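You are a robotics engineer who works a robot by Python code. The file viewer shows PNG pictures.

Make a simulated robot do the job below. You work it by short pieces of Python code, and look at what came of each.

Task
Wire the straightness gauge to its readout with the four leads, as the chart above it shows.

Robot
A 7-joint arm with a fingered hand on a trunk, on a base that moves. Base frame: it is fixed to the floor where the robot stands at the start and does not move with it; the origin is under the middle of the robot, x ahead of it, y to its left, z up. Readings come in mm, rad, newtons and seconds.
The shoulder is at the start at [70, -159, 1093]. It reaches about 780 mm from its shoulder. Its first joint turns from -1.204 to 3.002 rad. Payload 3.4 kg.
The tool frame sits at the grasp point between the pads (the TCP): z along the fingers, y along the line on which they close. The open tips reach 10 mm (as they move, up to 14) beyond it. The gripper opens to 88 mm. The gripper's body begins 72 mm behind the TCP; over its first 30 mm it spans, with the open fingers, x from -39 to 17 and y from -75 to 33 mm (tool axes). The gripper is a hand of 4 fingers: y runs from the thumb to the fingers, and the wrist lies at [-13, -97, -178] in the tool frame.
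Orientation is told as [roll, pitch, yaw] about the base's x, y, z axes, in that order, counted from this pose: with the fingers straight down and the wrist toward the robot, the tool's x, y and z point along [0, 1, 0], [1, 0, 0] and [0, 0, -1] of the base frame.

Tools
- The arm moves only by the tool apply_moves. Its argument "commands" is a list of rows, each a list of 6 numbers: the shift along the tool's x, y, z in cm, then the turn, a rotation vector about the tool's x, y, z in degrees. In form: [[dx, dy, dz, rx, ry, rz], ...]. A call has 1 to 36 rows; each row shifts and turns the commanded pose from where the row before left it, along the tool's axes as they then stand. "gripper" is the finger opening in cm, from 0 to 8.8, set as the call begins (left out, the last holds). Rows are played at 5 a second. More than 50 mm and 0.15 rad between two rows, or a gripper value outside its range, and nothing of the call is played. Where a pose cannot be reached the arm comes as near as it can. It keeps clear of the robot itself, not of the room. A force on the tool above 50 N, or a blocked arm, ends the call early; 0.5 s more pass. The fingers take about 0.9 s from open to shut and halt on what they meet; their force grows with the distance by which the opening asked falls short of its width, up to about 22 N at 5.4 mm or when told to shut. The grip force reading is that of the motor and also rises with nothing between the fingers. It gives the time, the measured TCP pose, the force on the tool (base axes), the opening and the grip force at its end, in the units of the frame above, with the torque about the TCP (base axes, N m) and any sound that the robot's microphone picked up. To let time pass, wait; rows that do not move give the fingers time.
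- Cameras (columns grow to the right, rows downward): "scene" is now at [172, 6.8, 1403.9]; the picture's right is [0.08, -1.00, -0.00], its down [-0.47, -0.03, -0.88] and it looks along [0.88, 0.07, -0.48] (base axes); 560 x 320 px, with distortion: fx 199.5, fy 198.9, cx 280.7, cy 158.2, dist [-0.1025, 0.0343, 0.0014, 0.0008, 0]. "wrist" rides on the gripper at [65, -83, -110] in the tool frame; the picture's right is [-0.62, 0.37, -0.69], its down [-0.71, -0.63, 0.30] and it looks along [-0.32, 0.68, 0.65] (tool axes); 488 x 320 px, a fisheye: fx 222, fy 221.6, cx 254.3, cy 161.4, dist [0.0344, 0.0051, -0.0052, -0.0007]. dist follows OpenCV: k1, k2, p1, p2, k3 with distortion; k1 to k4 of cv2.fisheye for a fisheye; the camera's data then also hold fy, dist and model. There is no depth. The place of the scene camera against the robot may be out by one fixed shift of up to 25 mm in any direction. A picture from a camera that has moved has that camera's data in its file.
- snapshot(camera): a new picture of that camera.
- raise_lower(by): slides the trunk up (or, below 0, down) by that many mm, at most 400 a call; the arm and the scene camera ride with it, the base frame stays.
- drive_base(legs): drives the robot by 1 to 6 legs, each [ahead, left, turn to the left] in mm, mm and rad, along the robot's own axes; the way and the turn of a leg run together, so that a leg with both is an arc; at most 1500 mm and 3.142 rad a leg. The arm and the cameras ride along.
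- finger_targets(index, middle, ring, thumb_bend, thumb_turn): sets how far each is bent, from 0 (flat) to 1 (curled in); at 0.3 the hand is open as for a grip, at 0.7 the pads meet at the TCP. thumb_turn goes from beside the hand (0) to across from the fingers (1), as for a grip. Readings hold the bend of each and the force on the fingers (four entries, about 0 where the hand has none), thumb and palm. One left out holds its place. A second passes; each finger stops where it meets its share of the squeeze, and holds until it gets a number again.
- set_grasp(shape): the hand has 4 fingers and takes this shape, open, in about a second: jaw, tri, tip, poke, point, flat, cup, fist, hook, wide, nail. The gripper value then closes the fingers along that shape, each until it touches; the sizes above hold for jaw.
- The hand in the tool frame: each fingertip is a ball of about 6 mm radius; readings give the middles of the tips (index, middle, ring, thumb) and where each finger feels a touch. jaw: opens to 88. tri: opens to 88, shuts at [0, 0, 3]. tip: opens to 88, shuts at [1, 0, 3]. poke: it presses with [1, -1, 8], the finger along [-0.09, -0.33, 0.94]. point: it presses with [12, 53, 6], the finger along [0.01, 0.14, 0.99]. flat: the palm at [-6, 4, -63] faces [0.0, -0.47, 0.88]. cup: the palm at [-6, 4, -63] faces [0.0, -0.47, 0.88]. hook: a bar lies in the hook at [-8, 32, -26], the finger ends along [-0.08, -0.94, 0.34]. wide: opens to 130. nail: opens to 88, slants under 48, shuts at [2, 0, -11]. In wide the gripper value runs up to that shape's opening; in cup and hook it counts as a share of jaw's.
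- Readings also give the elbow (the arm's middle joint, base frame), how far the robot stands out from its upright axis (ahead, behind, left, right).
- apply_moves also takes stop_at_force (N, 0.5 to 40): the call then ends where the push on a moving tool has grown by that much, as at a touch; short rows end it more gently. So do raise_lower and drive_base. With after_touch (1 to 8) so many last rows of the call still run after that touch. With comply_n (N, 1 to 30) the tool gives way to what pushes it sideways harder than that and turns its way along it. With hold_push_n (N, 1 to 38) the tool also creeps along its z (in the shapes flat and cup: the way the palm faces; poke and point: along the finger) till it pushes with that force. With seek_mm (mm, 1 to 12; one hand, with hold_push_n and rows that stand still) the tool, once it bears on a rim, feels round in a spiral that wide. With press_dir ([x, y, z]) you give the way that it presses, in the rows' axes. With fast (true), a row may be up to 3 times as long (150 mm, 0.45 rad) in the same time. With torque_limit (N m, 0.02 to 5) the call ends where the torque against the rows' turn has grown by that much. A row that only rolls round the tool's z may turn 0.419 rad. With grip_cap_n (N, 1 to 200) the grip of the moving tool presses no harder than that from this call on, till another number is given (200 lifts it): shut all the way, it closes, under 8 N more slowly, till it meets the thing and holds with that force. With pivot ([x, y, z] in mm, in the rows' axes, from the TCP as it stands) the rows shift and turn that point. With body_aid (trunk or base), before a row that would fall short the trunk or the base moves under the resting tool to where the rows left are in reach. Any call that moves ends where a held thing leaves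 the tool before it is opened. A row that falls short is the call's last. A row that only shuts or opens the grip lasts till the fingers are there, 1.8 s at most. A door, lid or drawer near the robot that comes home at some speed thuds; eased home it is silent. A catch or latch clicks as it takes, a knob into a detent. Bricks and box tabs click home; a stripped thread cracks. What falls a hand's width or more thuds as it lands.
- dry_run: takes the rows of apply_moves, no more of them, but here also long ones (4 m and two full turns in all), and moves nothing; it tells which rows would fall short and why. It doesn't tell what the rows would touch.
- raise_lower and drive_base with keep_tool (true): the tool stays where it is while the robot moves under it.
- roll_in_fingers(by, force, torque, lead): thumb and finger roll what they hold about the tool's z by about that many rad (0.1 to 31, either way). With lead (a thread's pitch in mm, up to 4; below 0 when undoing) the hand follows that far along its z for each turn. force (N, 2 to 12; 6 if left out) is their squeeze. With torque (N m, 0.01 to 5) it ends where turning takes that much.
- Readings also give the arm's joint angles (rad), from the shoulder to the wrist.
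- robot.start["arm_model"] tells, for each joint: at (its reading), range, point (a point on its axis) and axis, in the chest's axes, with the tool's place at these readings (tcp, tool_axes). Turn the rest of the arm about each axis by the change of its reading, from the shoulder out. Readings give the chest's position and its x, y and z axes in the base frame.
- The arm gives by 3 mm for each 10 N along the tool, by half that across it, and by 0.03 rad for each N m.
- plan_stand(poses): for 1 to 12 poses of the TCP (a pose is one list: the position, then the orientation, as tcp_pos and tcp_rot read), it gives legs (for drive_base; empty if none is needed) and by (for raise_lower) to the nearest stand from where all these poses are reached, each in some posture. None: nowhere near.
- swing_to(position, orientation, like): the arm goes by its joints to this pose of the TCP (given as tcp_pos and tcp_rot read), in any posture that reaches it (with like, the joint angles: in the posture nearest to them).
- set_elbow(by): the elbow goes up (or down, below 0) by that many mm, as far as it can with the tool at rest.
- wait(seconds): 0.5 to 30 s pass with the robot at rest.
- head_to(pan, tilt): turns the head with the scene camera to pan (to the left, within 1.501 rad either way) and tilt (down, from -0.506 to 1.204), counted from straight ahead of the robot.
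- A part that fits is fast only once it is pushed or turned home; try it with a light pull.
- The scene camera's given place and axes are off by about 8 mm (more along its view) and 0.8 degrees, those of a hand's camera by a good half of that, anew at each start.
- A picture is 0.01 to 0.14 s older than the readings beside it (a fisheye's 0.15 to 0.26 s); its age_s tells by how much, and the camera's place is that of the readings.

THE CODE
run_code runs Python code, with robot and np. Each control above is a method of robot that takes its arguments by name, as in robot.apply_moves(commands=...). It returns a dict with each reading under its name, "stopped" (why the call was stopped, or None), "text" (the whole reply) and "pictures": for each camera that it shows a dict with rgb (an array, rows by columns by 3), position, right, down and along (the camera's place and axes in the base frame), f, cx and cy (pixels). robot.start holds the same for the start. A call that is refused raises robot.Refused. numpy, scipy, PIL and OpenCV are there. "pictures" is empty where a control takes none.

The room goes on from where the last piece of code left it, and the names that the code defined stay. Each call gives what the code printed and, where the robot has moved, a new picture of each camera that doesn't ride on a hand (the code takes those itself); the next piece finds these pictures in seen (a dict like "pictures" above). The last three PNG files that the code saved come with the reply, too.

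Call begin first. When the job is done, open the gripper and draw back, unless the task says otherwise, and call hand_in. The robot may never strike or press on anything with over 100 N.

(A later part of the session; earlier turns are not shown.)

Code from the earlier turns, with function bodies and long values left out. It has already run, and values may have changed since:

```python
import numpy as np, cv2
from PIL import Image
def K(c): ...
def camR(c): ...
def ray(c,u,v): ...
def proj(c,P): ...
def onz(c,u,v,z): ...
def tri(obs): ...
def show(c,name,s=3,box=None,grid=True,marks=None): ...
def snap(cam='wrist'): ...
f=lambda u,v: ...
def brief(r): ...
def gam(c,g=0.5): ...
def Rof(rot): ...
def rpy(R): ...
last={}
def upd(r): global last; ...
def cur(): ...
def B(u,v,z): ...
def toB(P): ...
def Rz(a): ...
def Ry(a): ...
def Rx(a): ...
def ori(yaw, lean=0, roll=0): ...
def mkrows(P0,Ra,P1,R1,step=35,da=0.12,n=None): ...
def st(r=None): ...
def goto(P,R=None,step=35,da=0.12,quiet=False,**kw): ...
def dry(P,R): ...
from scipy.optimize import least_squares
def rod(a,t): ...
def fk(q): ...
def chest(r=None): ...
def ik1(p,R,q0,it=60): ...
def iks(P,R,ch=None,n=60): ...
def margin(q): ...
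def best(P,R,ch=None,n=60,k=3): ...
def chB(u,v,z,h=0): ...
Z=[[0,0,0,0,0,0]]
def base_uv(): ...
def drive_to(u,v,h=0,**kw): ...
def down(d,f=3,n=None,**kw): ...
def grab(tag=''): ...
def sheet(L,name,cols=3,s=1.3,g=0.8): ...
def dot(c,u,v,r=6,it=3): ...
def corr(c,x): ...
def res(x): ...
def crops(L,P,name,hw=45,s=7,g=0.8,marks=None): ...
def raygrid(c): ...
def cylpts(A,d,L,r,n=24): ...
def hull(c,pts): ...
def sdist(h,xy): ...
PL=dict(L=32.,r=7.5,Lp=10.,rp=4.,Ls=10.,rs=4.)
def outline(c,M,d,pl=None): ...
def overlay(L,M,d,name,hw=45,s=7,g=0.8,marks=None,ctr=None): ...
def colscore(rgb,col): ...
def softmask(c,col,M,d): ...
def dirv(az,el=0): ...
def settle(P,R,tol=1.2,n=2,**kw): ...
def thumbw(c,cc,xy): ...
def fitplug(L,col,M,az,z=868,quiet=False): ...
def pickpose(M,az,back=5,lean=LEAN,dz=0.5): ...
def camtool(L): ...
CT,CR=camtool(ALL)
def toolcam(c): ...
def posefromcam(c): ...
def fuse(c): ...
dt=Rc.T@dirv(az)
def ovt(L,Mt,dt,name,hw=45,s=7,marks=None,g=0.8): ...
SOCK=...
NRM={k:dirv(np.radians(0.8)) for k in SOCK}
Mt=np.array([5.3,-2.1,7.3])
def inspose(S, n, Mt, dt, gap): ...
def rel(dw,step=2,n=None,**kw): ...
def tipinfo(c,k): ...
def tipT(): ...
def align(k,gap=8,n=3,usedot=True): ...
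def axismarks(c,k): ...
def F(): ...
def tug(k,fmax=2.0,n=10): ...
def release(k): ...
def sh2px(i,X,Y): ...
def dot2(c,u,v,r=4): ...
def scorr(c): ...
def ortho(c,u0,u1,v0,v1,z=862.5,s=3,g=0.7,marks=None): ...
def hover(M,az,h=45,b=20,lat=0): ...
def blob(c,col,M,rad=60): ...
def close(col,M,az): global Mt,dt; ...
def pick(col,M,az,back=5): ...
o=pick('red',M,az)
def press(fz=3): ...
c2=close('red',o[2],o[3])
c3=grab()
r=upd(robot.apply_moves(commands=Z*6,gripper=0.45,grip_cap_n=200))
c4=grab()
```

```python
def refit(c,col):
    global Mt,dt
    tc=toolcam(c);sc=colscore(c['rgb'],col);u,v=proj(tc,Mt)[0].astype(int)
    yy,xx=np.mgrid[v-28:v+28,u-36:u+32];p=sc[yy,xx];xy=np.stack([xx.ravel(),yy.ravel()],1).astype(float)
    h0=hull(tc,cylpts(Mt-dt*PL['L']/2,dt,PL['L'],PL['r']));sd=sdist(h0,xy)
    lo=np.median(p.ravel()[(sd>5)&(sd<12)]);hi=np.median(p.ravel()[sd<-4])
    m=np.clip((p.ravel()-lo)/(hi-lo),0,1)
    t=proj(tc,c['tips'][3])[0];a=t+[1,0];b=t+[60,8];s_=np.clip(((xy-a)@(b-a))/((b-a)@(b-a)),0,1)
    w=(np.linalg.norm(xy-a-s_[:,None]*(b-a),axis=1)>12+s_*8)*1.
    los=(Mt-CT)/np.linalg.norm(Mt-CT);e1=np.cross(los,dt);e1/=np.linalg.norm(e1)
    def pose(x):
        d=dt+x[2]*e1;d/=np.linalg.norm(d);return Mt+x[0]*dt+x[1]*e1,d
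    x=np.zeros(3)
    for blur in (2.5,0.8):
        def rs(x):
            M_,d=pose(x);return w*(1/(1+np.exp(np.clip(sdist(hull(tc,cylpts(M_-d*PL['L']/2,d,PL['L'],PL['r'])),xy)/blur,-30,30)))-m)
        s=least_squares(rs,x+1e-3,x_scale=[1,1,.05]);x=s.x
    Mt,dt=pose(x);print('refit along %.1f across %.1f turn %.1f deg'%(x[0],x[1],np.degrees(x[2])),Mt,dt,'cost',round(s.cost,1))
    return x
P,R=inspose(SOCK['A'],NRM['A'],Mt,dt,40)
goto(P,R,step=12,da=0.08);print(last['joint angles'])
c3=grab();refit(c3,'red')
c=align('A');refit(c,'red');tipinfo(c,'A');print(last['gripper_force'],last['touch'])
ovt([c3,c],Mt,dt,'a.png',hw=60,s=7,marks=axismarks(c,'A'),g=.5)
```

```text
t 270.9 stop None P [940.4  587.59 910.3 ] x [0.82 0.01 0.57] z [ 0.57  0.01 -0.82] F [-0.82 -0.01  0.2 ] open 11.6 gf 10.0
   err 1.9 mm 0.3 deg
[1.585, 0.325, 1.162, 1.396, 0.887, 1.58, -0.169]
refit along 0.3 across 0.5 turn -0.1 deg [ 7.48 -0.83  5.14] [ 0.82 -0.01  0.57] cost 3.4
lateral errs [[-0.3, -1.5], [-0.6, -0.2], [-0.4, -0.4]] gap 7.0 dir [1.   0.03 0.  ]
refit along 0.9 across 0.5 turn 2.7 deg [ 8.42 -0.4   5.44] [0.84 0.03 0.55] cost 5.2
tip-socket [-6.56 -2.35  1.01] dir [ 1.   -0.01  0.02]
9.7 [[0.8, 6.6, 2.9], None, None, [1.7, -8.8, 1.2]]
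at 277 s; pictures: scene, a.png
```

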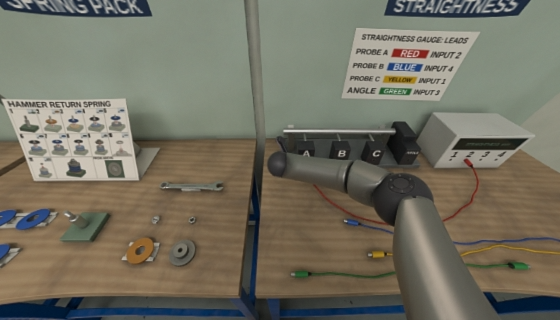

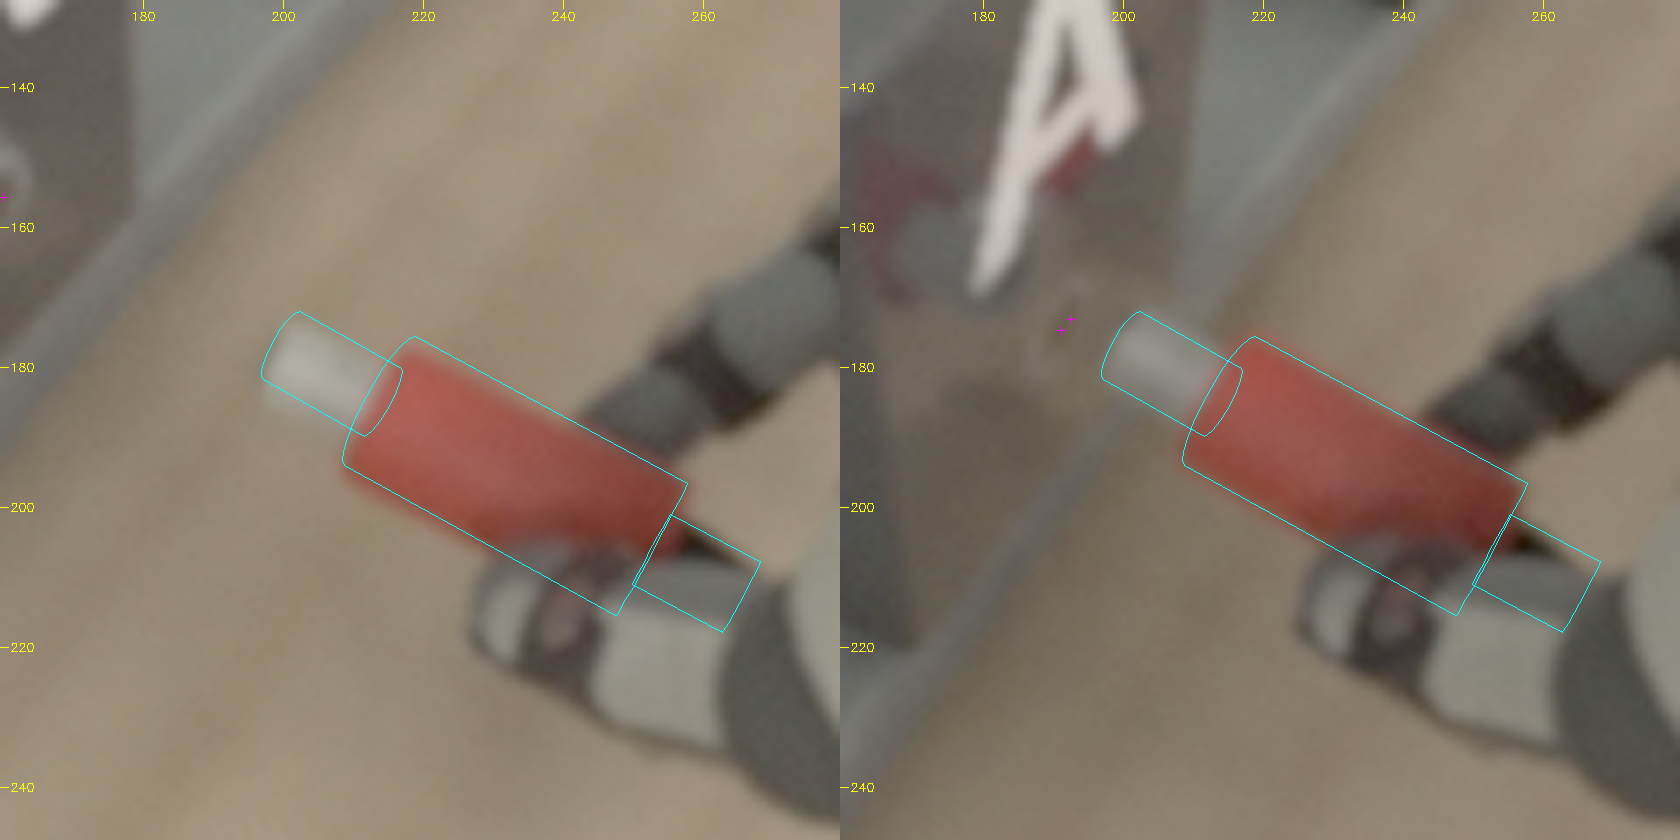

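```python
def heard(r): return [l for l in r['text'].split('\n') if l.startswith('heard')]
def depth(c,k):
    Pf,Rf=fuse(c);return (Pf+Rf@tipT()-SOCK[k])@NRM[k]
def push1(k,col):
    r=rel(NRM[k]*22,step=1.5,stop_at_force=5);print(heard(r),r['stopped']);c=grab();st();tipinfo(c,k);return c
def push2(k,col,f=14):
    r=rel(NRM[k]*16,step=1.0,stop_at_force=f);print(heard(r),r['stopped']);c=grab();st();tipinfo(c,k);return c
rel(B(0,0.7,-0.3))
c7=push1('A','red');L=[c7]
if depth(c7,'A')>3.5: L.append(push2('A','red'))
ovt(L,Mt,dt,'a.png',hw=50,s=8,g=.5)
```

```text
[] stopped in row 9: the force on the tool changed by as much as was asked; the commanded pose now lies on the row's line, as far along as the tool got
t 280.0 stop None P [981.9  587.89 911.4 ] x [0.82 0.02 0.57] z [ 0.57  0.01 -0.82] F [-2.52 -0.25 -0.5 ] open 9.5 gf 21.9
tip-socket [ 2.11 -0.59  2.13] dir [ 1.   -0.01  0.03]
at 280 s; pictures: scene, a.png
```

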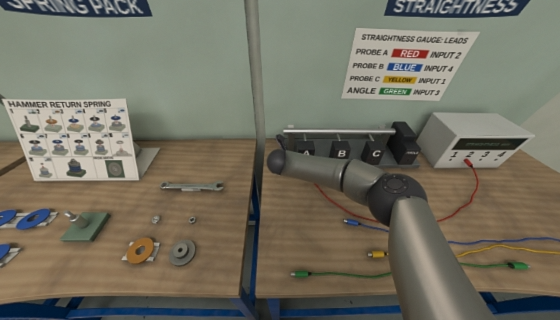

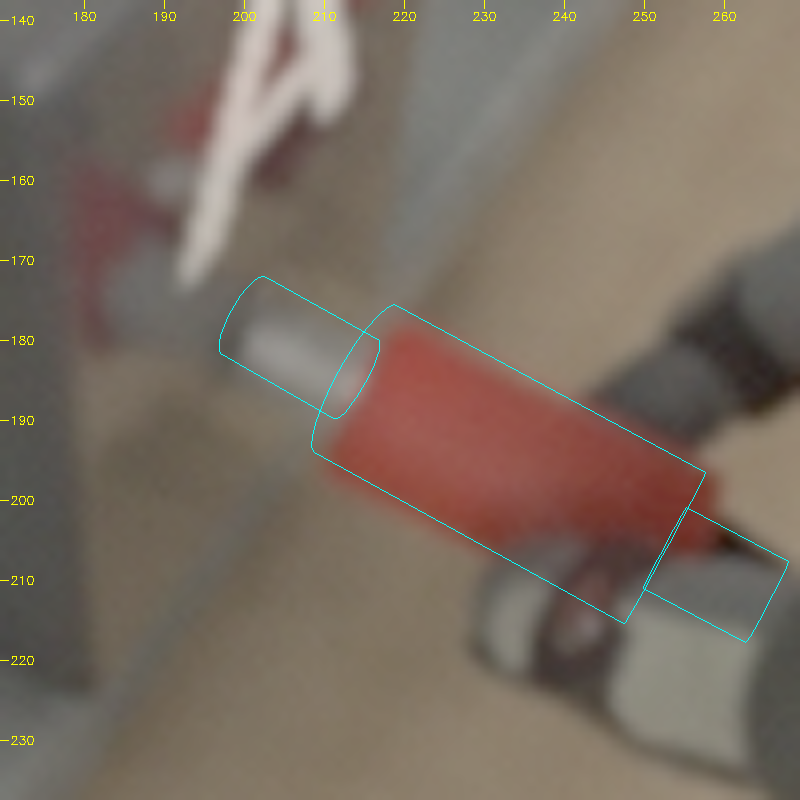

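```python
rel(-NRM['A']*5,step=2);c=grab();refit(c,'red');tipinfo(c,'A')
rel(B(0,-0.8,-1.8))
c6=grab();refit(c6,'red');tipinfo(c6,'A')
c7=push1('A','red');L=[c6,c7]
if depth(c7,'A')>3.5: L.append(push2('A','red'))
ovt(L,Mt,dt,'a.png',hw=45,s=7,g=.5)
```

```text
refit along -0.6 across 0.1 turn 2.0 deg [ 7.91 -0.37  5.07] [0.85 0.06 0.53] cost 4.4
tip-socket [-2.83 -1.95  2.26] dir [ 1.   -0.04  0.05]
refit along -0.4 across -0.3 turn -1.2 deg [ 7.48 -0.67  5.01] [0.84 0.04 0.54] cost 5.1
tip-socket [-3.58 -1.35  0.79] dir [ 1.   -0.02  0.03]
[] stopped in row 10: the force on the tool changed by as much as was asked; the commanded pose now lies on the row's line, as far along as the tool got
t 285.6 stop None P [985.92 586.78 908.  ] x [0.82 0.02 0.57] z [ 0.57  0.01 -0.82] F [-2.8  -1.15 -0.4 ] open 10.1 gf 10.5
tip-socket [ 5.72 -1.71 -1.36] dir [ 1.   -0.02  0.03]
['heard: snap'] None
t 289.8 stop None P [994.   586.32 910.9 ] x [0.83 0.02 0.56] z [ 0.56  0.01 -0.83] F [-14.59  -1.16   0.  ] open 9.9 gf 21.2
tip-socket [14.33 -1.2   1.6 ] dir [ 1.   -0.02  0.03]
at 290 s; pictures: scene, a.png
```

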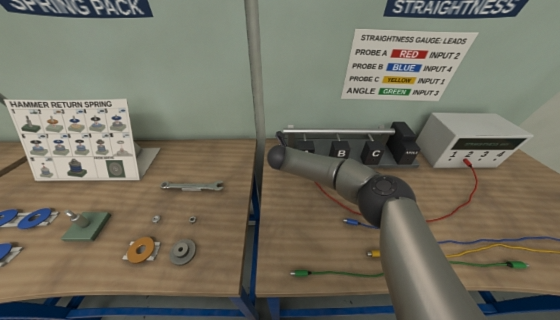

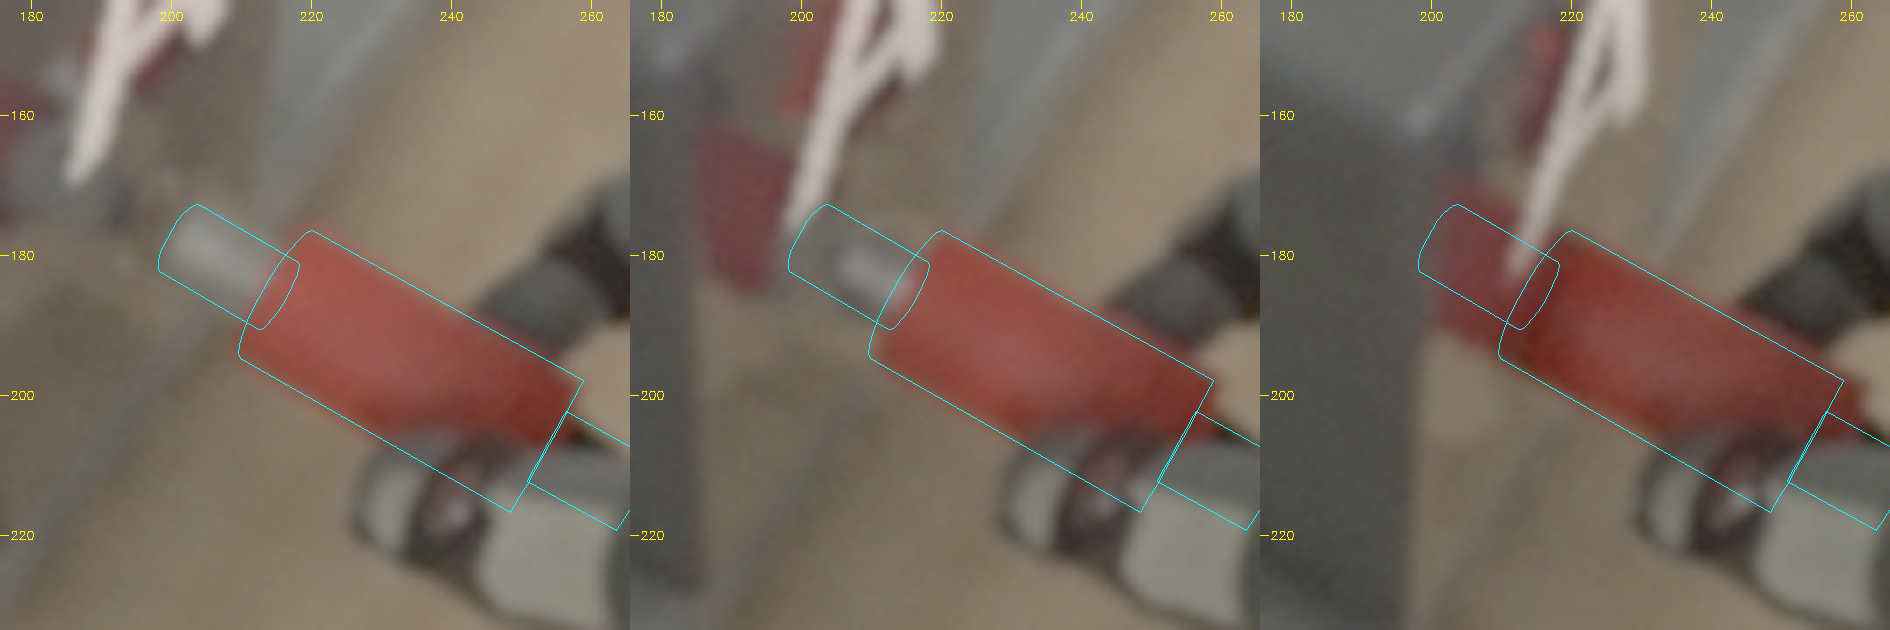

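```python
def tug(k,fmax=2.0,n=14):
    log=[]
    for i in range(n):
        f=F()[0]
        d=np.clip((fmax+0.5-f)*0.45,0.5,3)
        P,R=cur();r=upd(robot.apply_moves(commands=mkrows(P,R,P-NRM[k]*d,R,n=1)+Z*3))
        log.append((round(toB(r['tcp_pos'])[0],1),round(F()[0],1),*heard(r)))
        if F()[0]>fmax: break
    print('tug',[tuple(float(x) if not isinstance(x,str) else x for x in l) for l in log])
tug('A');release('A')
c=grab();show(gam(c,.6),'a.png',2)
goto(B(850,450,1000),ori(-30,25),quiet=True);print(last['joint angles'])
drive_to(300,250)
upd(robot.head_to(pan=0,tilt=0.85));s=snap('scene')
Image.fromarray(ortho(s,580,1100,-500,780,s=1.4)).save('b.png')
```

```text
tug [(993.4, -10.6), (993.1, -6.2), (992.2, -0.4), (991.8, 2.1)]
t 296.5 stop None P [993.44 586.49 909.2 ] x [0.82 0.02 0.57] z [ 0.57  0.01 -0.82] F [-0.11  0.8   0.2 ] open 29.1 gf 0.1
t 299.3 stop None P [931.76 584.28 961.2 ] x [0.82 0.02 0.57] z [ 0.57  0.01 -0.82] F [0.14 0.24 0.3 ] open 29.1 gf 0.1
[2.073, 1.321, 0.974, 2.072, 0.997, 0.904, -1.491]
base [299.71 252.84   0.  ] None [559.0, 254.0, 258.0, 494.0]
at 306 s; pictures: scene, a.png, b.png
```

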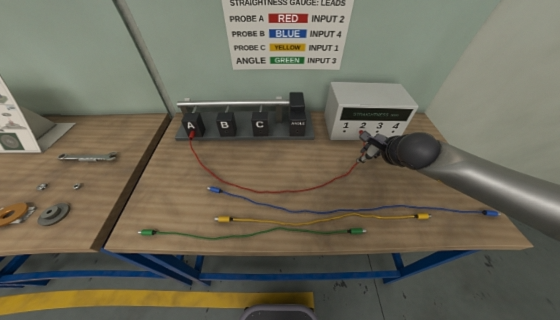

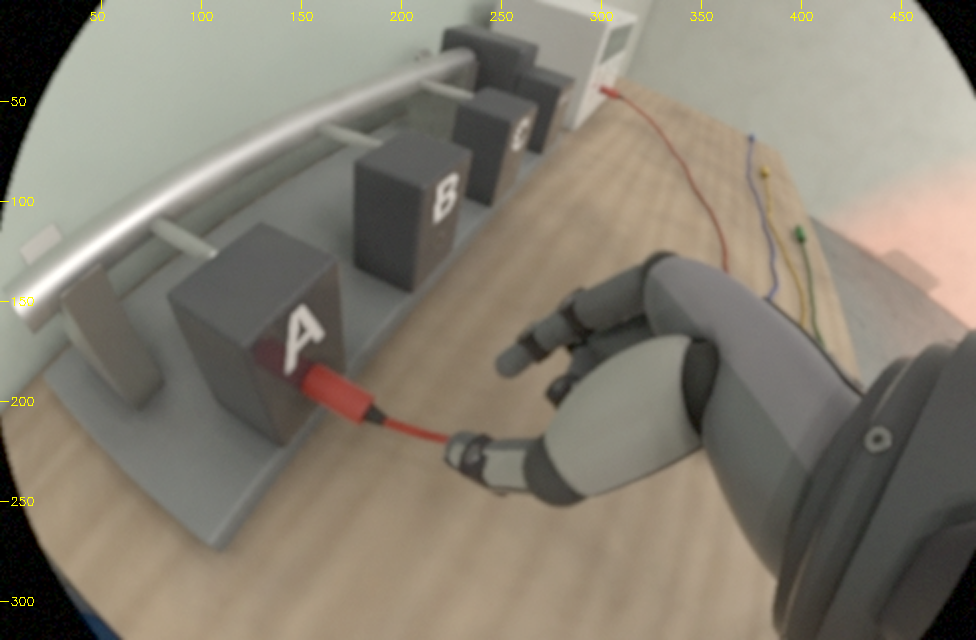

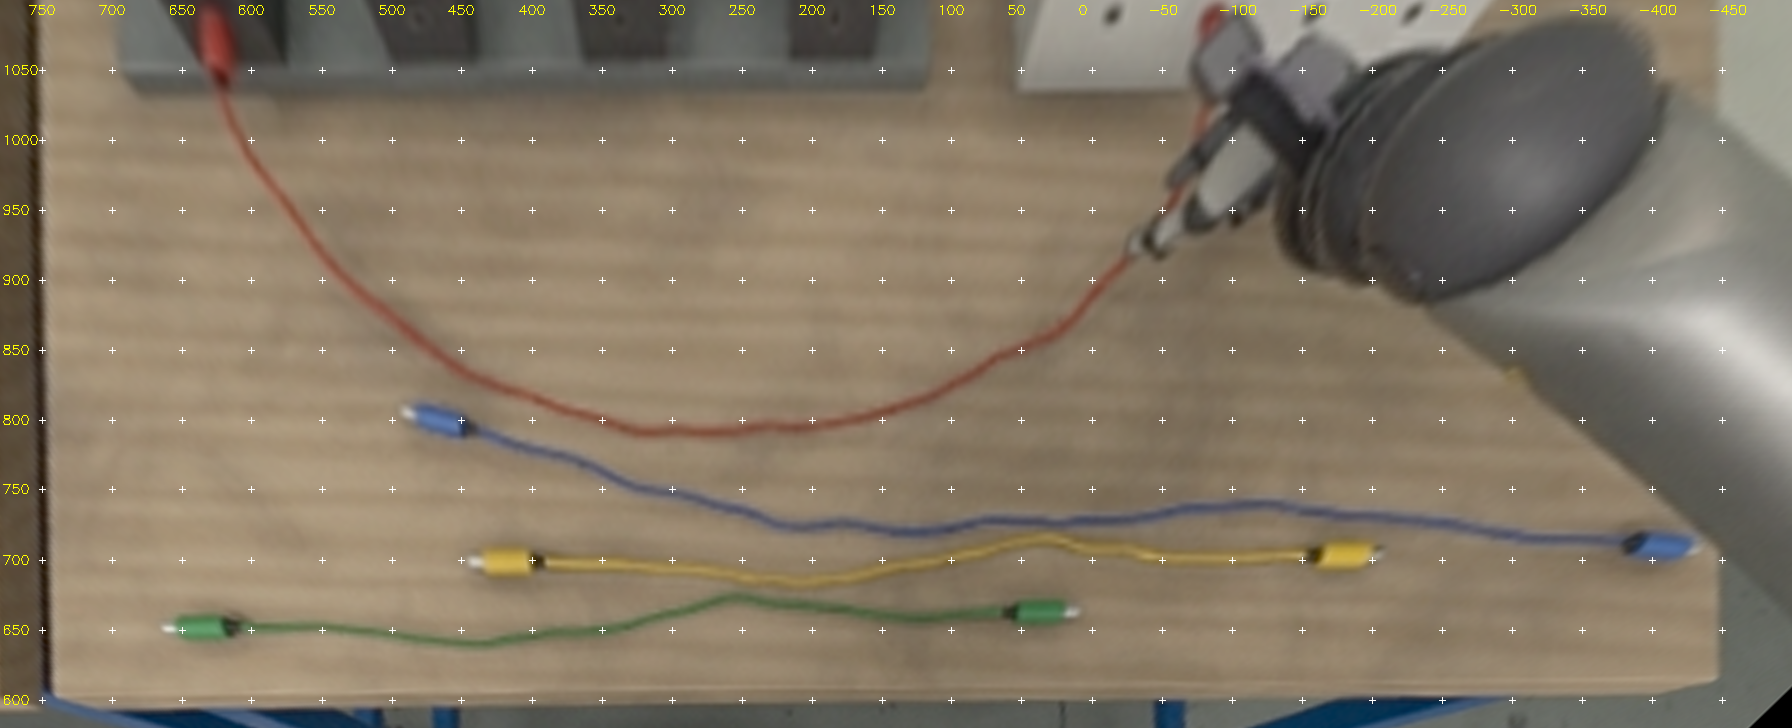

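```python
drive_to(325,620)
M=B(792,462,868);az=np.radians(72)
c=hover(M,az,h=50,b=40)
M=blob(c,'blue',M);M,az=fitplug([c],'blue',M,az)
show(gam(c,.7),'b.png',2)
o=pick('blue',M,az)
if o: overlay(list(o[:2]),o[2],dirv(o[3]),'a.png',hw=60,s=6)
```

```text
base [325.4  619.53   0.  ] None [559.0, 254.0, 262.0, 495.0]
[1.908, 1.534, 0.826, 2.244, 0.67, 0.524, -1.426]
plug [788.21 457.82 868.15] az 75.8 cost 7.7
[1.862, 1.473, 0.791, 2.176, 0.611, 0.415, -1.401]
plug [788.2  458.48 868.17] az 75.7 cost 8.8
plug [788.59 457.93 868.13] az 77.2 cost 29.5
t 317.1 stop stopped in row 9: the force on the tool changed by as much as was asked; the commanded pose now lies on the row's line, as far along as the tool got P [788.35 451.28 870.8 ] x [0.2  0.8  0.57] z [ 0.14  0.55 -0.82] F [0.65 0.28 0.9 ] open 28.9 gf 0.1
plug [788.37 458.65 868.31] az 75.5 cost 21.4
before close: plug in tool [ 4.07 -2.39  4.  ] [0.82 0.   0.57] z 870.0718208932126 None
at 318 s; pictures: scene, b.png, a.png
```

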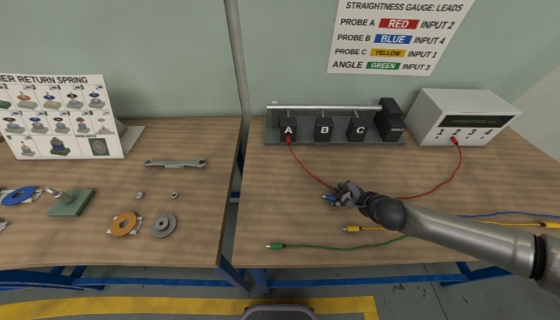

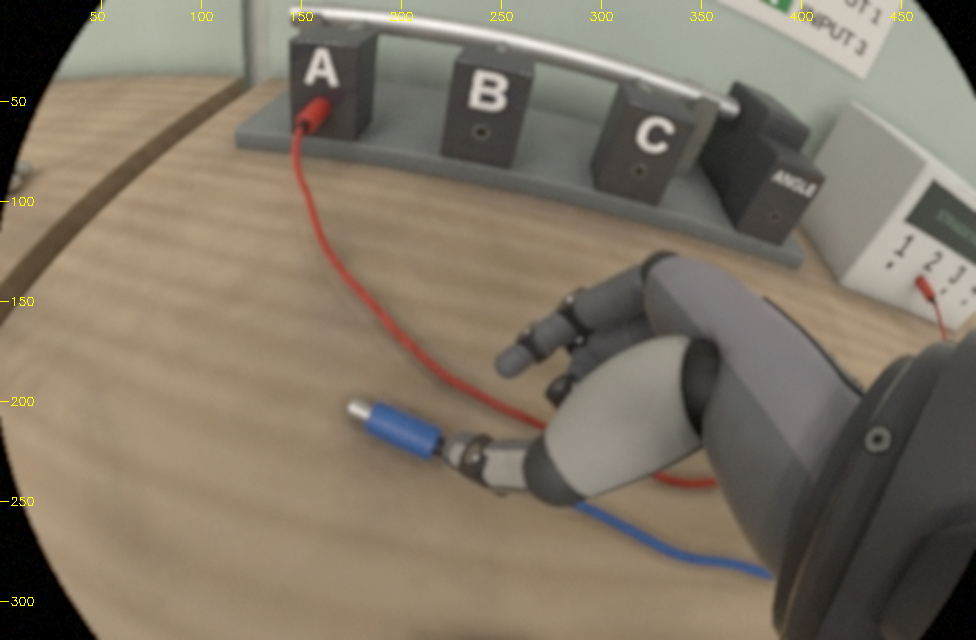

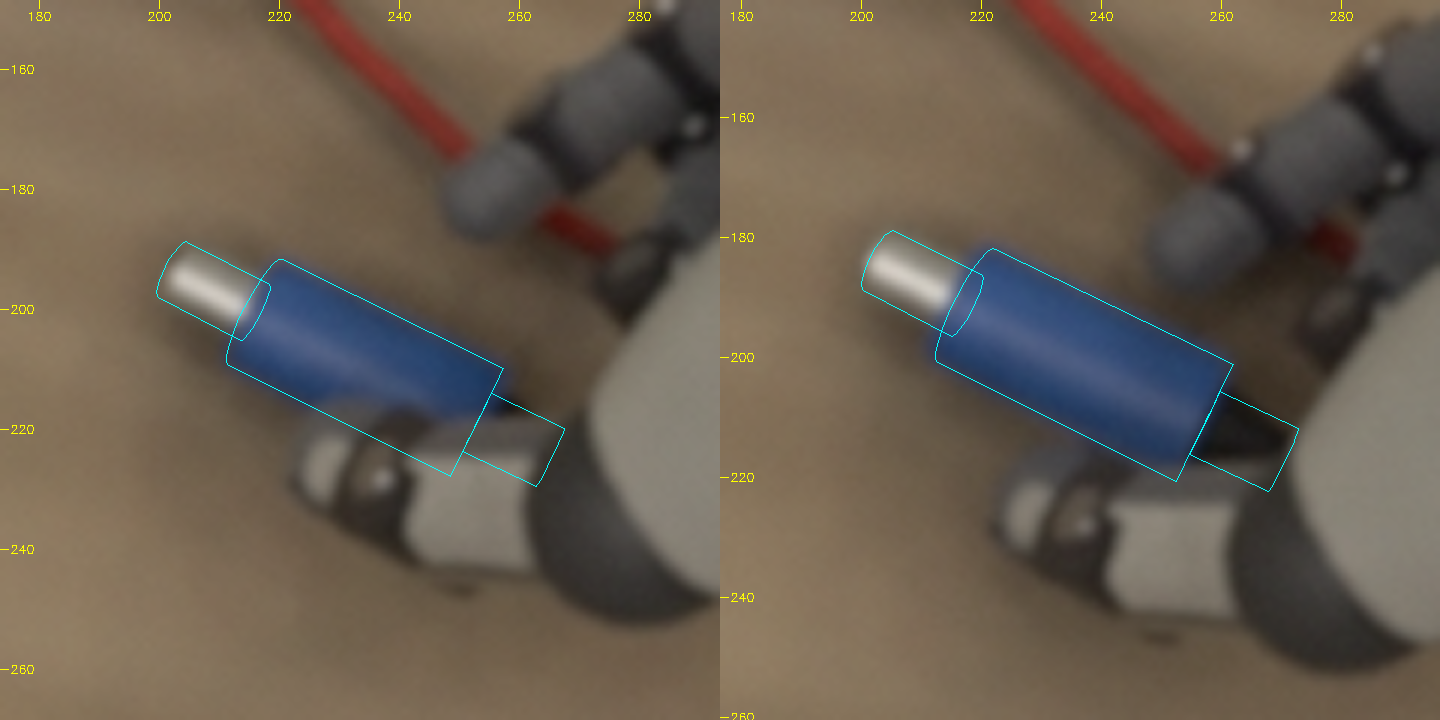

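```python
def grip(col,o):
    upd(robot.apply_moves(commands=Z*3,gripper=2.2))
    press(2.5)
    c2=close(col,o[2],o[3]);print(last.get('touch'),last['gripper_force'],last['mean force'])
    rel(B(0,0,20),step=5)
    c3=grab();refit(c3,col);print(last.get('touch'),last['gripper_force'],last['opening'])
    return c2,c3
c2,c3=grip('blue',o)
rel(B(0,0,50),step=10)
P,R=inspose(SOCK['B'],NRM['B'],Mt,dt,45);t=dry(P+[0,0,25],R);print(t)
if 'every row' in t:
    goto(P+[0,0,25],R,step=12,da=0.08);goto(P,R,step=8,quiet=True);print(last['joint angles'])
    print(dry(*inspose(SOCK['B'],NRM['B'],Mt,dt,-25)))
c4=grab();refit(c4,'blue')
ovt([c2,c4],Mt,dt,'a.png',hw=70,s=6,marks=np.array([SOCK['B']]),g=.6)
```

```text
pressed 870.6 [0.29, -0.69, 2.78] [[-4.3, 18.0, 8.9], None, None, [-3.6, -18.7, 10.1]] [1.1, 0.0, 0.0, 0.1, 2.7, 0.0]
8.9 [24.8, 0.1, 0.0, 0.1, 22.7, 0.0] [[1.0, 10.0, 2.8], [-6.5, -3.1, -46.5], [-21.0, -6.1, -51.6], [0.8, -11.9, 1.5]] [-0.4, 0.4, 1.8]
plug [788.73 458.16 868.23] az 81.9 cost 26.9
in tool [ 5.43 -0.29  4.  ] [ 0.82 -0.11  0.57] off pinch [ 0.71  1.15 -0.8 ] along sight -0.24
[[-0.2, 8.0, 4.0], None, None, [0.4, -7.3, 2.8]] 21.8 [-0.43, 1.03, 2.47]
refit along -0.2 across -0.2 turn -1.3 deg [ 5.1  -0.4   4.05] [ 0.81 -0.12  0.58] cost 24.4
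[[-0.8, 7.3, 3.0], None, None, [1.0, -8.2, 3.0]] 10.2 9.9
every row is in reach
fingertips at the last pose, as now bent (base frame): [[1025.0, 192.0, 933.0], [995.0, 217.0, 972.0], [982.0, 223.0, 968.0], [1032.0, 214.0, 934.0]]
t 330.2 stop None P [940.39 456.75 935.5 ] x [ 0.81 -0.08  0.58] z [ 0.58 -0.06 -0.82] F [ 0.66 -0.14  0.1 ] open 10.0 gf 9.8
   err 0.6 mm 0.1 deg
[1.559, 0.449, 1.166, 1.415, 0.852, 1.587, -0.14]
every row is in reach
fingertips at the last pose, as now bent (base frame): [[1092.0, 177.0, 908.0], [1062.0, 202.0, 947.0], [1049.0, 208.0, 943.0], [1101.0, 198.0, 910.0]]
refit along 0.8 across 0.5 turn 5.3 deg [ 5.92 -0.07  4.29] [ 0.84 -0.05  0.54] cost 14.7
at 332 s; pictures: scene, a.png
```

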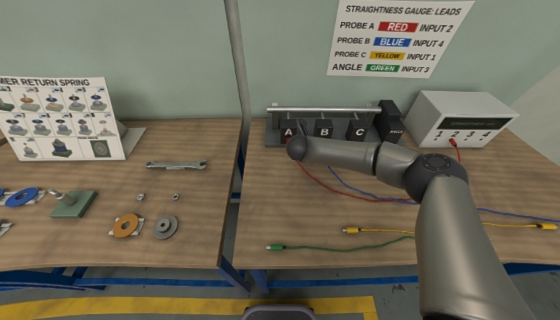

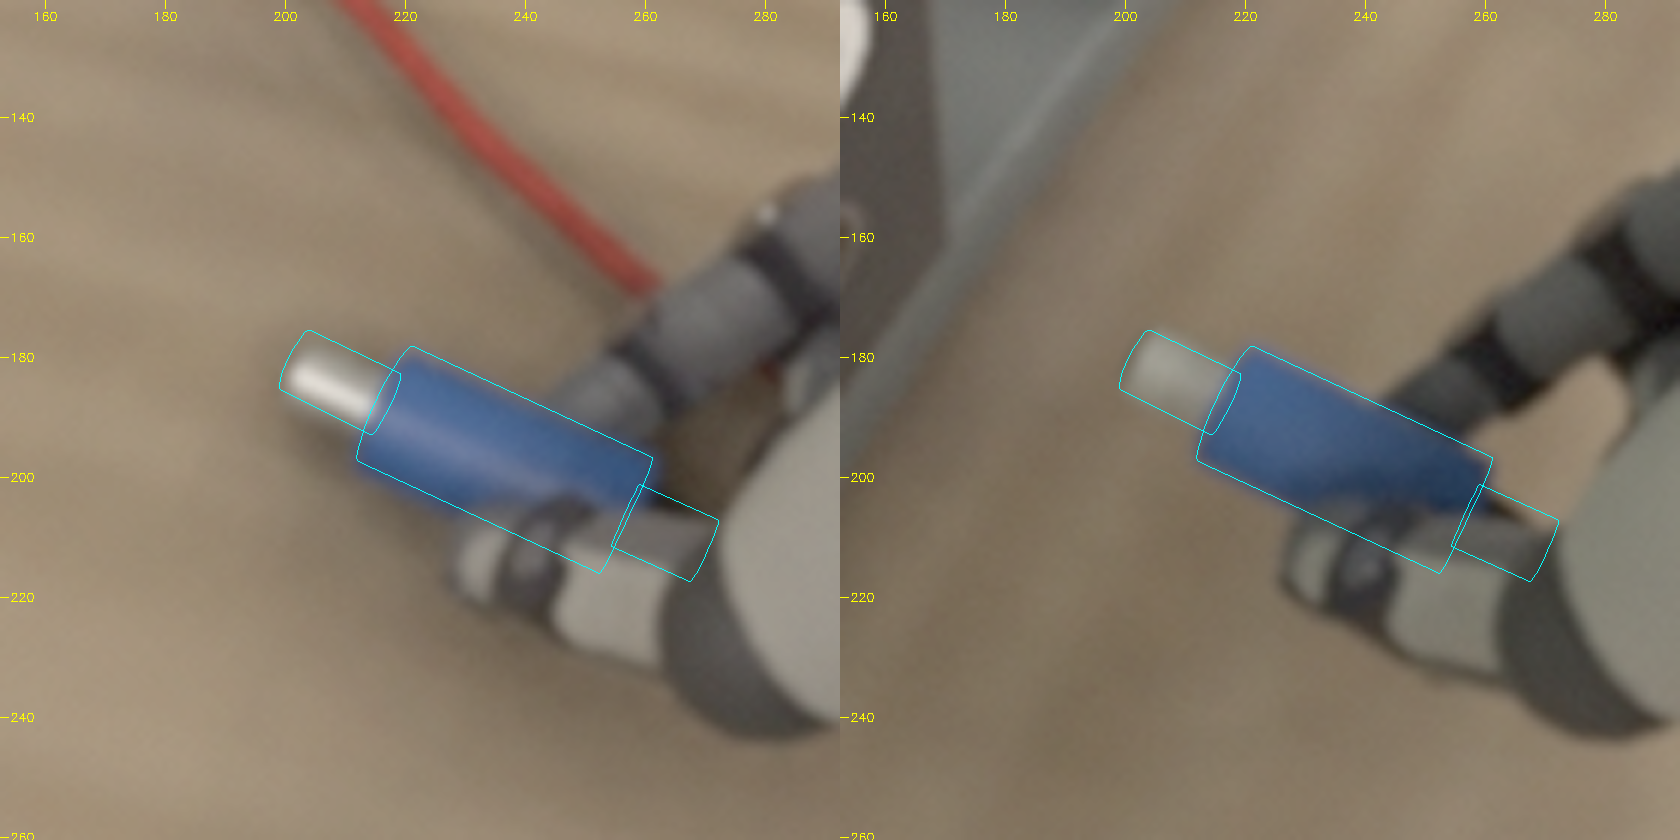

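```python
dt=np.array([0.828,-0.03,0.56]);dt/=np.linalg.norm(dt)
def align(k,col,gap=7,n=3):
    S=SOCK[k];N=NRM[k]
    P,R=inspose(S,N,Mt,dt,gap+8);goto(P,R,step=10,quiet=True)
    E=[];Ds=[]
    for i in range(n):
        rel(N*8/n,step=3);c=grab();refit(c,col)
        Pf,Rf=fuse(c);e=Pf+Rf@tipT()-S;E.append(e-N*(e@N));Ds.append(Rf@dt)
    e=np.mean(E,0);print('lateral errs',[toB(x)[1:].round(1).tolist() for x in E],'gap',round(-(Pf+Rf@tipT()-S)@N,1),'dir',toB(np.mean(Ds,0)).round(3))
    rel(-e);c=grab();refit(c,col);tipinfo(c,k);return c
def insert(k,col):
    c=align(k,col);L=[c]
    c7=push1(k,col);L.append(c7)
    if depth(c7,k)>4: L.append(push2(k,col))
    ovt(L,Mt,dt,'a.png',hw=45,s=7,g=.5)
    return L
L=insert('B','blue')
```

```text
refit along -0.6 across -0.6 turn -2.0 deg [ 5.27 -0.54  4.24] [ 0.82 -0.06  0.58] cost 15.9
refit along 0.0 across -0.1 turn 0.0 deg [ 5.27 -0.59  4.28] [ 0.82 -0.06  0.57] cost 14.7
refit along 0.0 across 0.2 turn 0.3 deg [ 5.33 -0.46  4.21] [ 0.82 -0.05  0.57] cost 12.5
lateral errs [[3.5, 0.1], [2.9, -2.0], [2.9, -1.2]] gap 7.7 dir [ 1.    0.05 -0.01]
refit along -0.0 across -0.1 turn 0.4 deg [ 5.28 -0.51  4.22] [ 0.82 -0.05  0.57] cost 9.6
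tip-socket [-7.7   0.04 -0.57] dir [ 1.    0.04 -0.01]
[] stopped in row 12: the force on the tool changed by as much as was asked; the commanded pose now lies on the row's line, as far along as the tool got
t 340.8 stop None P [990.31 458.45 910.4 ] x [ 0.83 -0.01  0.56] z [ 0.56  0.   -0.83] F [-1.35 -0.36 -0.6 ] open 8.6 gf 10.0
tip-socket [ 5.97  1.62 -0.01] dir [ 1.    0.04 -0.01]
['heard: snap'] stopped in row 17: the force on the tool changed by as much as was asked; the commanded pose now lies on the row's line, as far along as the tool got
t 345.4 stop None P [998.22 456.29 911.6 ] x [ 0.83 -0.01  0.56] z [ 0.56 -0.   -0.83] F [-8.43 -0.57  0.1 ] open 8.4 gf 22.0
tip-socket [13.76 -0.37  0.27] dir [ 1.    0.04 -0.01]
at 345 s; pictures: scene, a.png
```

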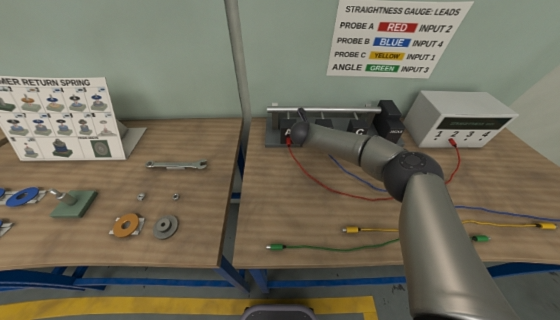

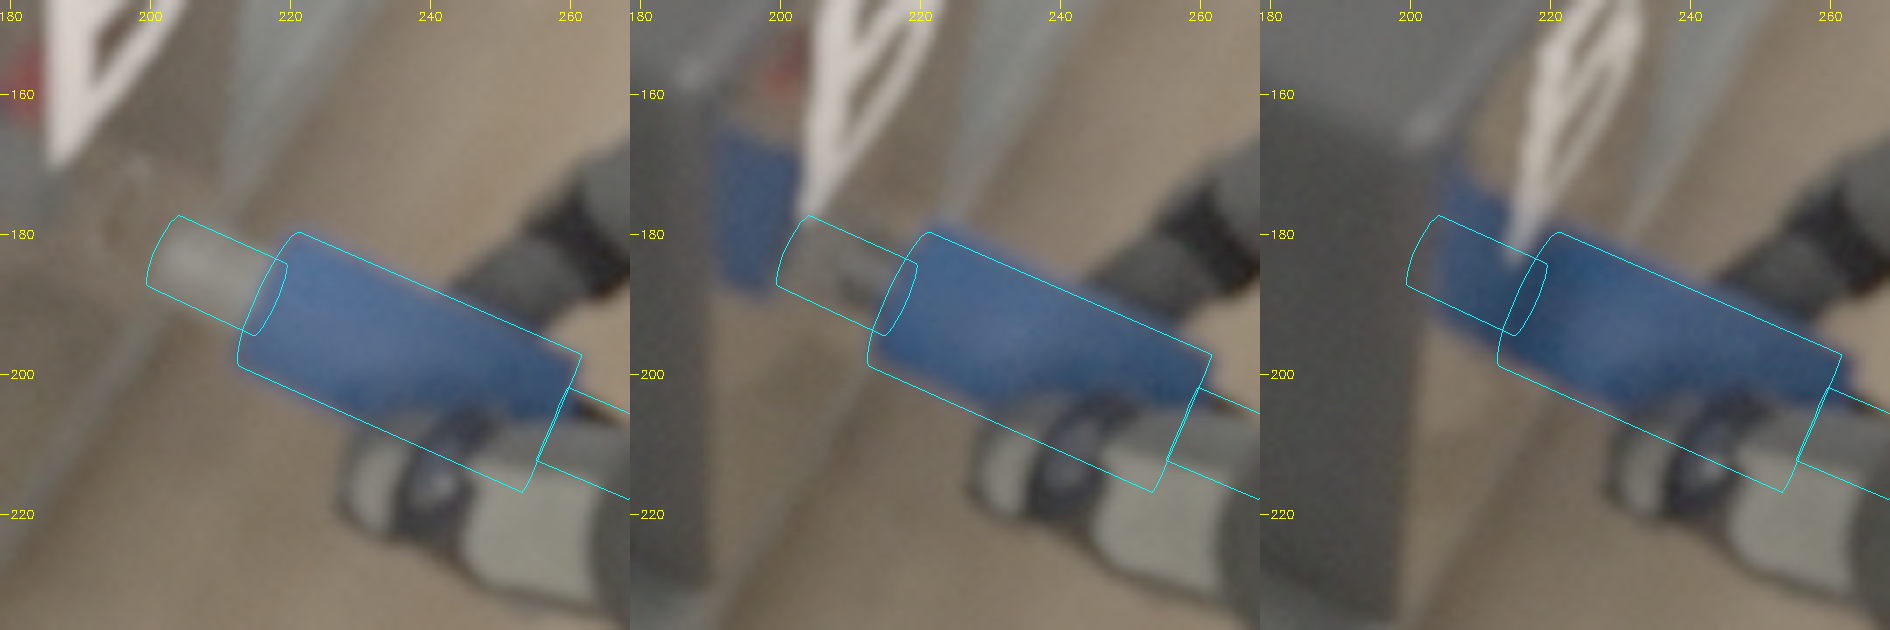

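```python
tug('B');release('B')
c=grab();show(gam(c,.6),'a.png',2)
goto(B(850,380,1020),ori(-40,25),quiet=True);print(last['joint angles'])
drive_to(300,50)
s=snap('scene')
Image.fromarray(ortho(s,580,1100,-500,780,s=1.4)).save('b.png')
```

```text
tug [(997.8, -4.6), (996.8, -0.1), (996.3, 2.0), (996.0, 4.4)]
t 351.9 stop None P [996.51 456.88 910.7 ] x [ 0.83 -0.01  0.56] z [ 0.56 -0.   -0.83] F [ 0.19  0.05 -0.1 ] open 26.3 gf 0.1
t 354.9 stop None P [935.54 454.75 959.4 ] x [ 0.83 -0.01  0.56] z [ 0.56 -0.   -0.83] F [-0.45 -0.64 -0.4 ] open 26.3 gf 0.1
t 358.2 stop None P [ 846.92  379.03 1022.7 ] x [0.58 0.69 0.43] z [ 0.27  0.33 -0.91] F [ 1.13  0.4  -0.3 ] open 26.3 gf 0.3
   err 4.2 mm 0.3 deg
[2.037, 1.312, 1.061, 2.107, 0.951, 1.07, -1.316]
base [299.81  49.43   0.  ] None [552.0, 252.0, 257.0, 495.0]
at 362 s; pictures: scene, a.png, b.png
```

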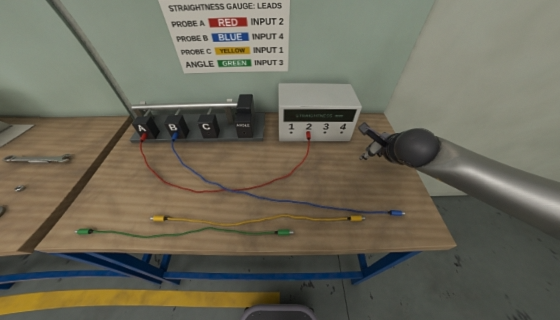

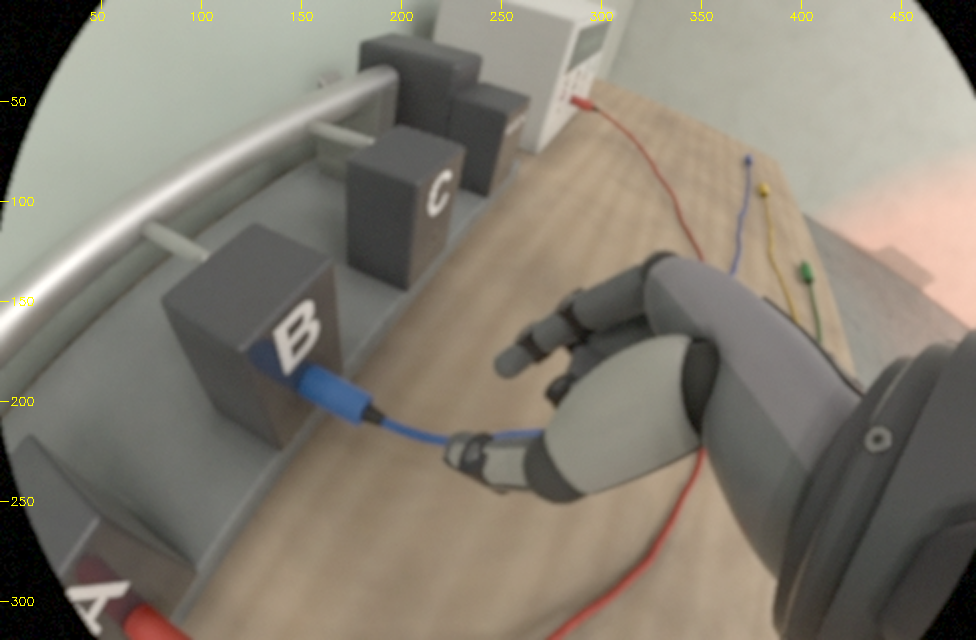

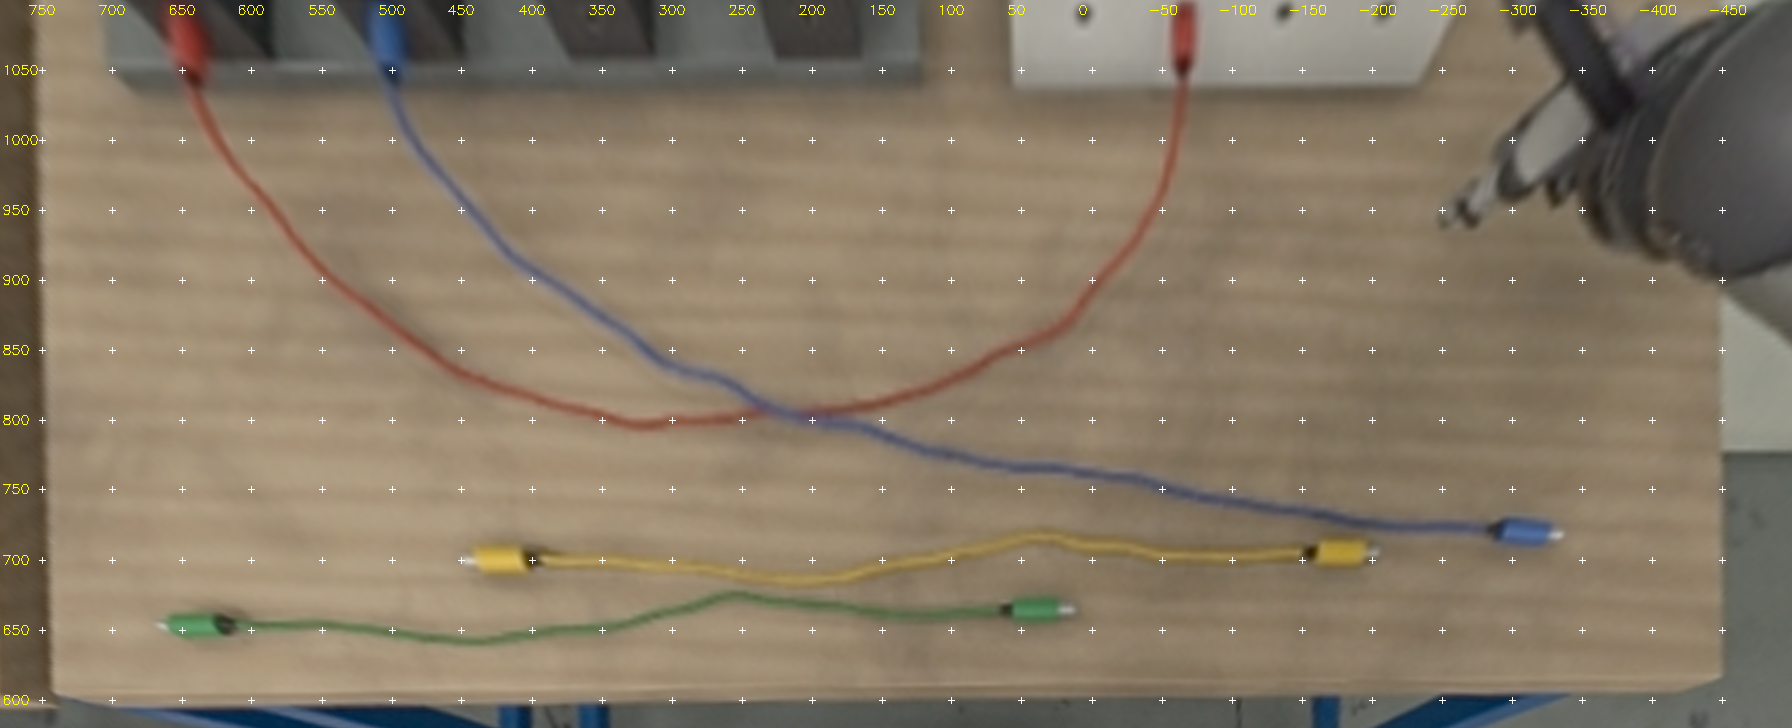

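```python
Pp,Rp=pickpose(B(712,-302,868),np.radians(-92))
Pi,Ri=B(1005,-186,912),ori(-90,35)
print(chest()[0][2])
for (u,v,z) in [(330,50,1172),(330,-50,1172),(330,-150,1172),(330,50,1215),(250,0,1215),(330,-50,1100),(330,150,1215)]:
    print(u,v,z);best(Pp,Rp,chB(u,v,z),n=25,k=2);best(Pi,Ri,chB(u,v,z),n=12,k=1)
```

```text
1178.1
330 50 1172
  m 0.36 [ 1.99  0.15 -0.1   1.54 -0.59 -1.19 -2.65] elb [ 334. -202.   88.] wr [ 483. -237. -163.]
  m 0.29 [ 1.78  0.78  0.69  1.54 -1.35 -1.72 -2.29] elb [ 281. -341.   24.] wr [ 483. -237. -163.]
  m 0.76 [ 1.63  0.49  1.02  1.17  0.92  1.24 -0.38] elb [ 329. -267.    1.] wr [ 563. -139. -122.]
330 -50 1172
  m 0.53 [ 1.91  0.34  0.42  1.57 -0.91 -1.48 -2.22] elb [ 331. -240.   66.] wr [ 483. -137. -163.]
  m 0.41 [ 2.    0.01  0.07  1.57 -0.51 -1.26 -2.47] elb [ 336. -157.   91.] wr [ 483. -137. -163.]
  m 0.36 [ 1.85 -0.05  0.37  1.07  1.6   1.01 -0.21] elb [ 345. -134.   52.] wr [ 563.  -39. -122.]
330 -150 1172
  m 0.42 [ 1.91  0.02  0.42  1.49 -0.63 -1.44 -2.18] elb [ 343. -151.   68.] wr [ 483.  -37. -163.]
  m 0.41 [ 1.92  0.    0.39  1.49 -0.6  -1.43 -2.2 ] elb [ 342. -147.   70.] wr [ 483.  -37. -163.]
  m 0.35 [ 1.17 -0.05  1.96  0.76  0.16  1.62 -0.63] elb [ 331. -117.  -97.] wr [ 563.   61. -122.]
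330 50 1215
  m 0.65 [1.83 0.45 0.25 1.44 2.15 1.36 0.72] elb [ 324. -271.   39.] wr [ 483. -237. -206.]
  m 0.41 [ 1.69  0.69  0.62  1.44 -1.31 -1.59 -2.31] elb [ 298. -322.    5.] wr [ 483. -237. -206.]
  m 0.83 [ 1.56  0.43  0.94  1.08  0.93  1.16 -0.32] elb [ 334. -252.  -18.] wr [ 563. -139. -165.]
250 0 1215
  m 0.43 [1.62 0.25 0.38 0.95 2.26 1.58 0.58] elb [ 345. -216.  -12.] wr [ 563. -187. -206.]
  m 0.34 [1.57 0.35 0.6  0.95 2.05 1.67 0.64] elb [ 338. -237.  -23.] wr [ 563. -187. -206.]
330 -50 1100
  m 0.24 [ 2.22 -0.16 -0.07  1.68 -0.29 -1.29 -2.68] elb [ 308. -114.  144.] wr [ 483. -137.  -91.]
  m 0.00 [ 2.22 -0.17 -0.08  1.69  2.86  1.28  0.45] elb [ 308. -111.  144.] wr [ 483. -137.  -91.]
  m 0.64 [ 1.84  0.24  0.9   1.17  1.21  1.35 -0.34] elb [ 342. -201.   56.] wr [563. -39. -50.]
330 150 1215
  m 0.69 [1.81 0.52 0.07 1.26 2.18 1.28 0.46] elb [ 313. -295.   30.] wr [ 483. -337. -206.]
  m 0.37 [ 1.79  0.61  0.19  1.26 -1.09 -1.35 -2.63] elb [ 303. -313.   25.] wr [ 483. -337. -206.]
  m 0.88 [ 1.69  0.48  0.57  1.03  1.14  0.85 -0.34] elb [ 327. -271.    7.] wr [ 563. -239. -165.]
at 362 s; pictures: none, as the robot has not moved
```

```python
drive_to(325,70)
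upd(robot.apply_moves(commands=Z*3,gripper=3.0))
M=B(712,-302,868);az=np.radians(-92)
for P,R in [(B(800,-230,1000),ori(-100,30)),(B(730,-260,950),ori(-160,35))]:
    t=dry(P,R)
    if 'every row' not in t: print(t); break
    goto(P,R); print(last['joint angles'])
c=hover(M,az,h=50,b=40)
M=blob(c,'blue',M);M,az=fitplug([c],'blue',M,az)
show(gam(c,.7),'b.png',2)
o=pick('blue',M,az)
if o: overlay(list(o[:2]),o[2],dirv(o[3]),'a.png',hw=60,s=6)
```

```text
base [324.16  70.44   0.  ] None [552.0, 259.0, 251.0, 495.0]
t 366.3 stop None P [ 800.52 -230.17  999.7 ] x [ 0.85 -0.15  0.5 ] z [ 0.49 -0.09 -0.87] F [-0.61  0.36 -0.4 ] open 28.1 gf 0.1
   err 0.6 mm 0.2 deg
[1.957, 1.136, 1.031, 2.135, 0.92, 1.77, -0.255]
t 368.5 stop None P [ 727.43 -258.87  950.3 ] x [ 0.28 -0.77  0.57] z [ 0.19 -0.54 -0.82] F [ 1.07 -0.13  0.1 ] open 28.1 gf 0.1
   err 2.8 mm 0.1 deg
[2.039, 0.803, 0.66, 1.812, 1.635, 1.812, 0.686]
[1.934, 0.745, 0.625, 1.581, 1.888, 1.754, 0.846]
plug [ 715.86 -305.59  868.11] az -94.3 cost 13.2
[1.868, 0.73, 0.614, 1.501, 1.885, 1.726, 0.819]
plug [ 715.61 -305.32  868.16] az -94.6 cost 8.9
plug [ 715.03 -306.49  868.12] az -94.0 cost 12.9
t 378.4 stop stopped in row 12: the force on the tool changed by as much as was asked; the commanded pose now lies on the row's line, as far along as the tool got P [ 716.48 -297.75  870.5 ] x [-0.07 -0.82  0.57] z [-0.05 -0.57 -0.82] F [ 1.01 -1.08  1.4 ] open 28.1 gf 0.0
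plug [ 715.13 -305.01  868.42] az -93.5 cost 29.0
before close: plug in tool [6.12 1.05 6.53] [ 0.82 -0.02  0.57] z 870.3375077735714 [[-4.9, 22.5, 9.7], None, None, [-5.3, -23.6, 9.4]]
at 379 s; pictures: scene, b.png, a.png
```

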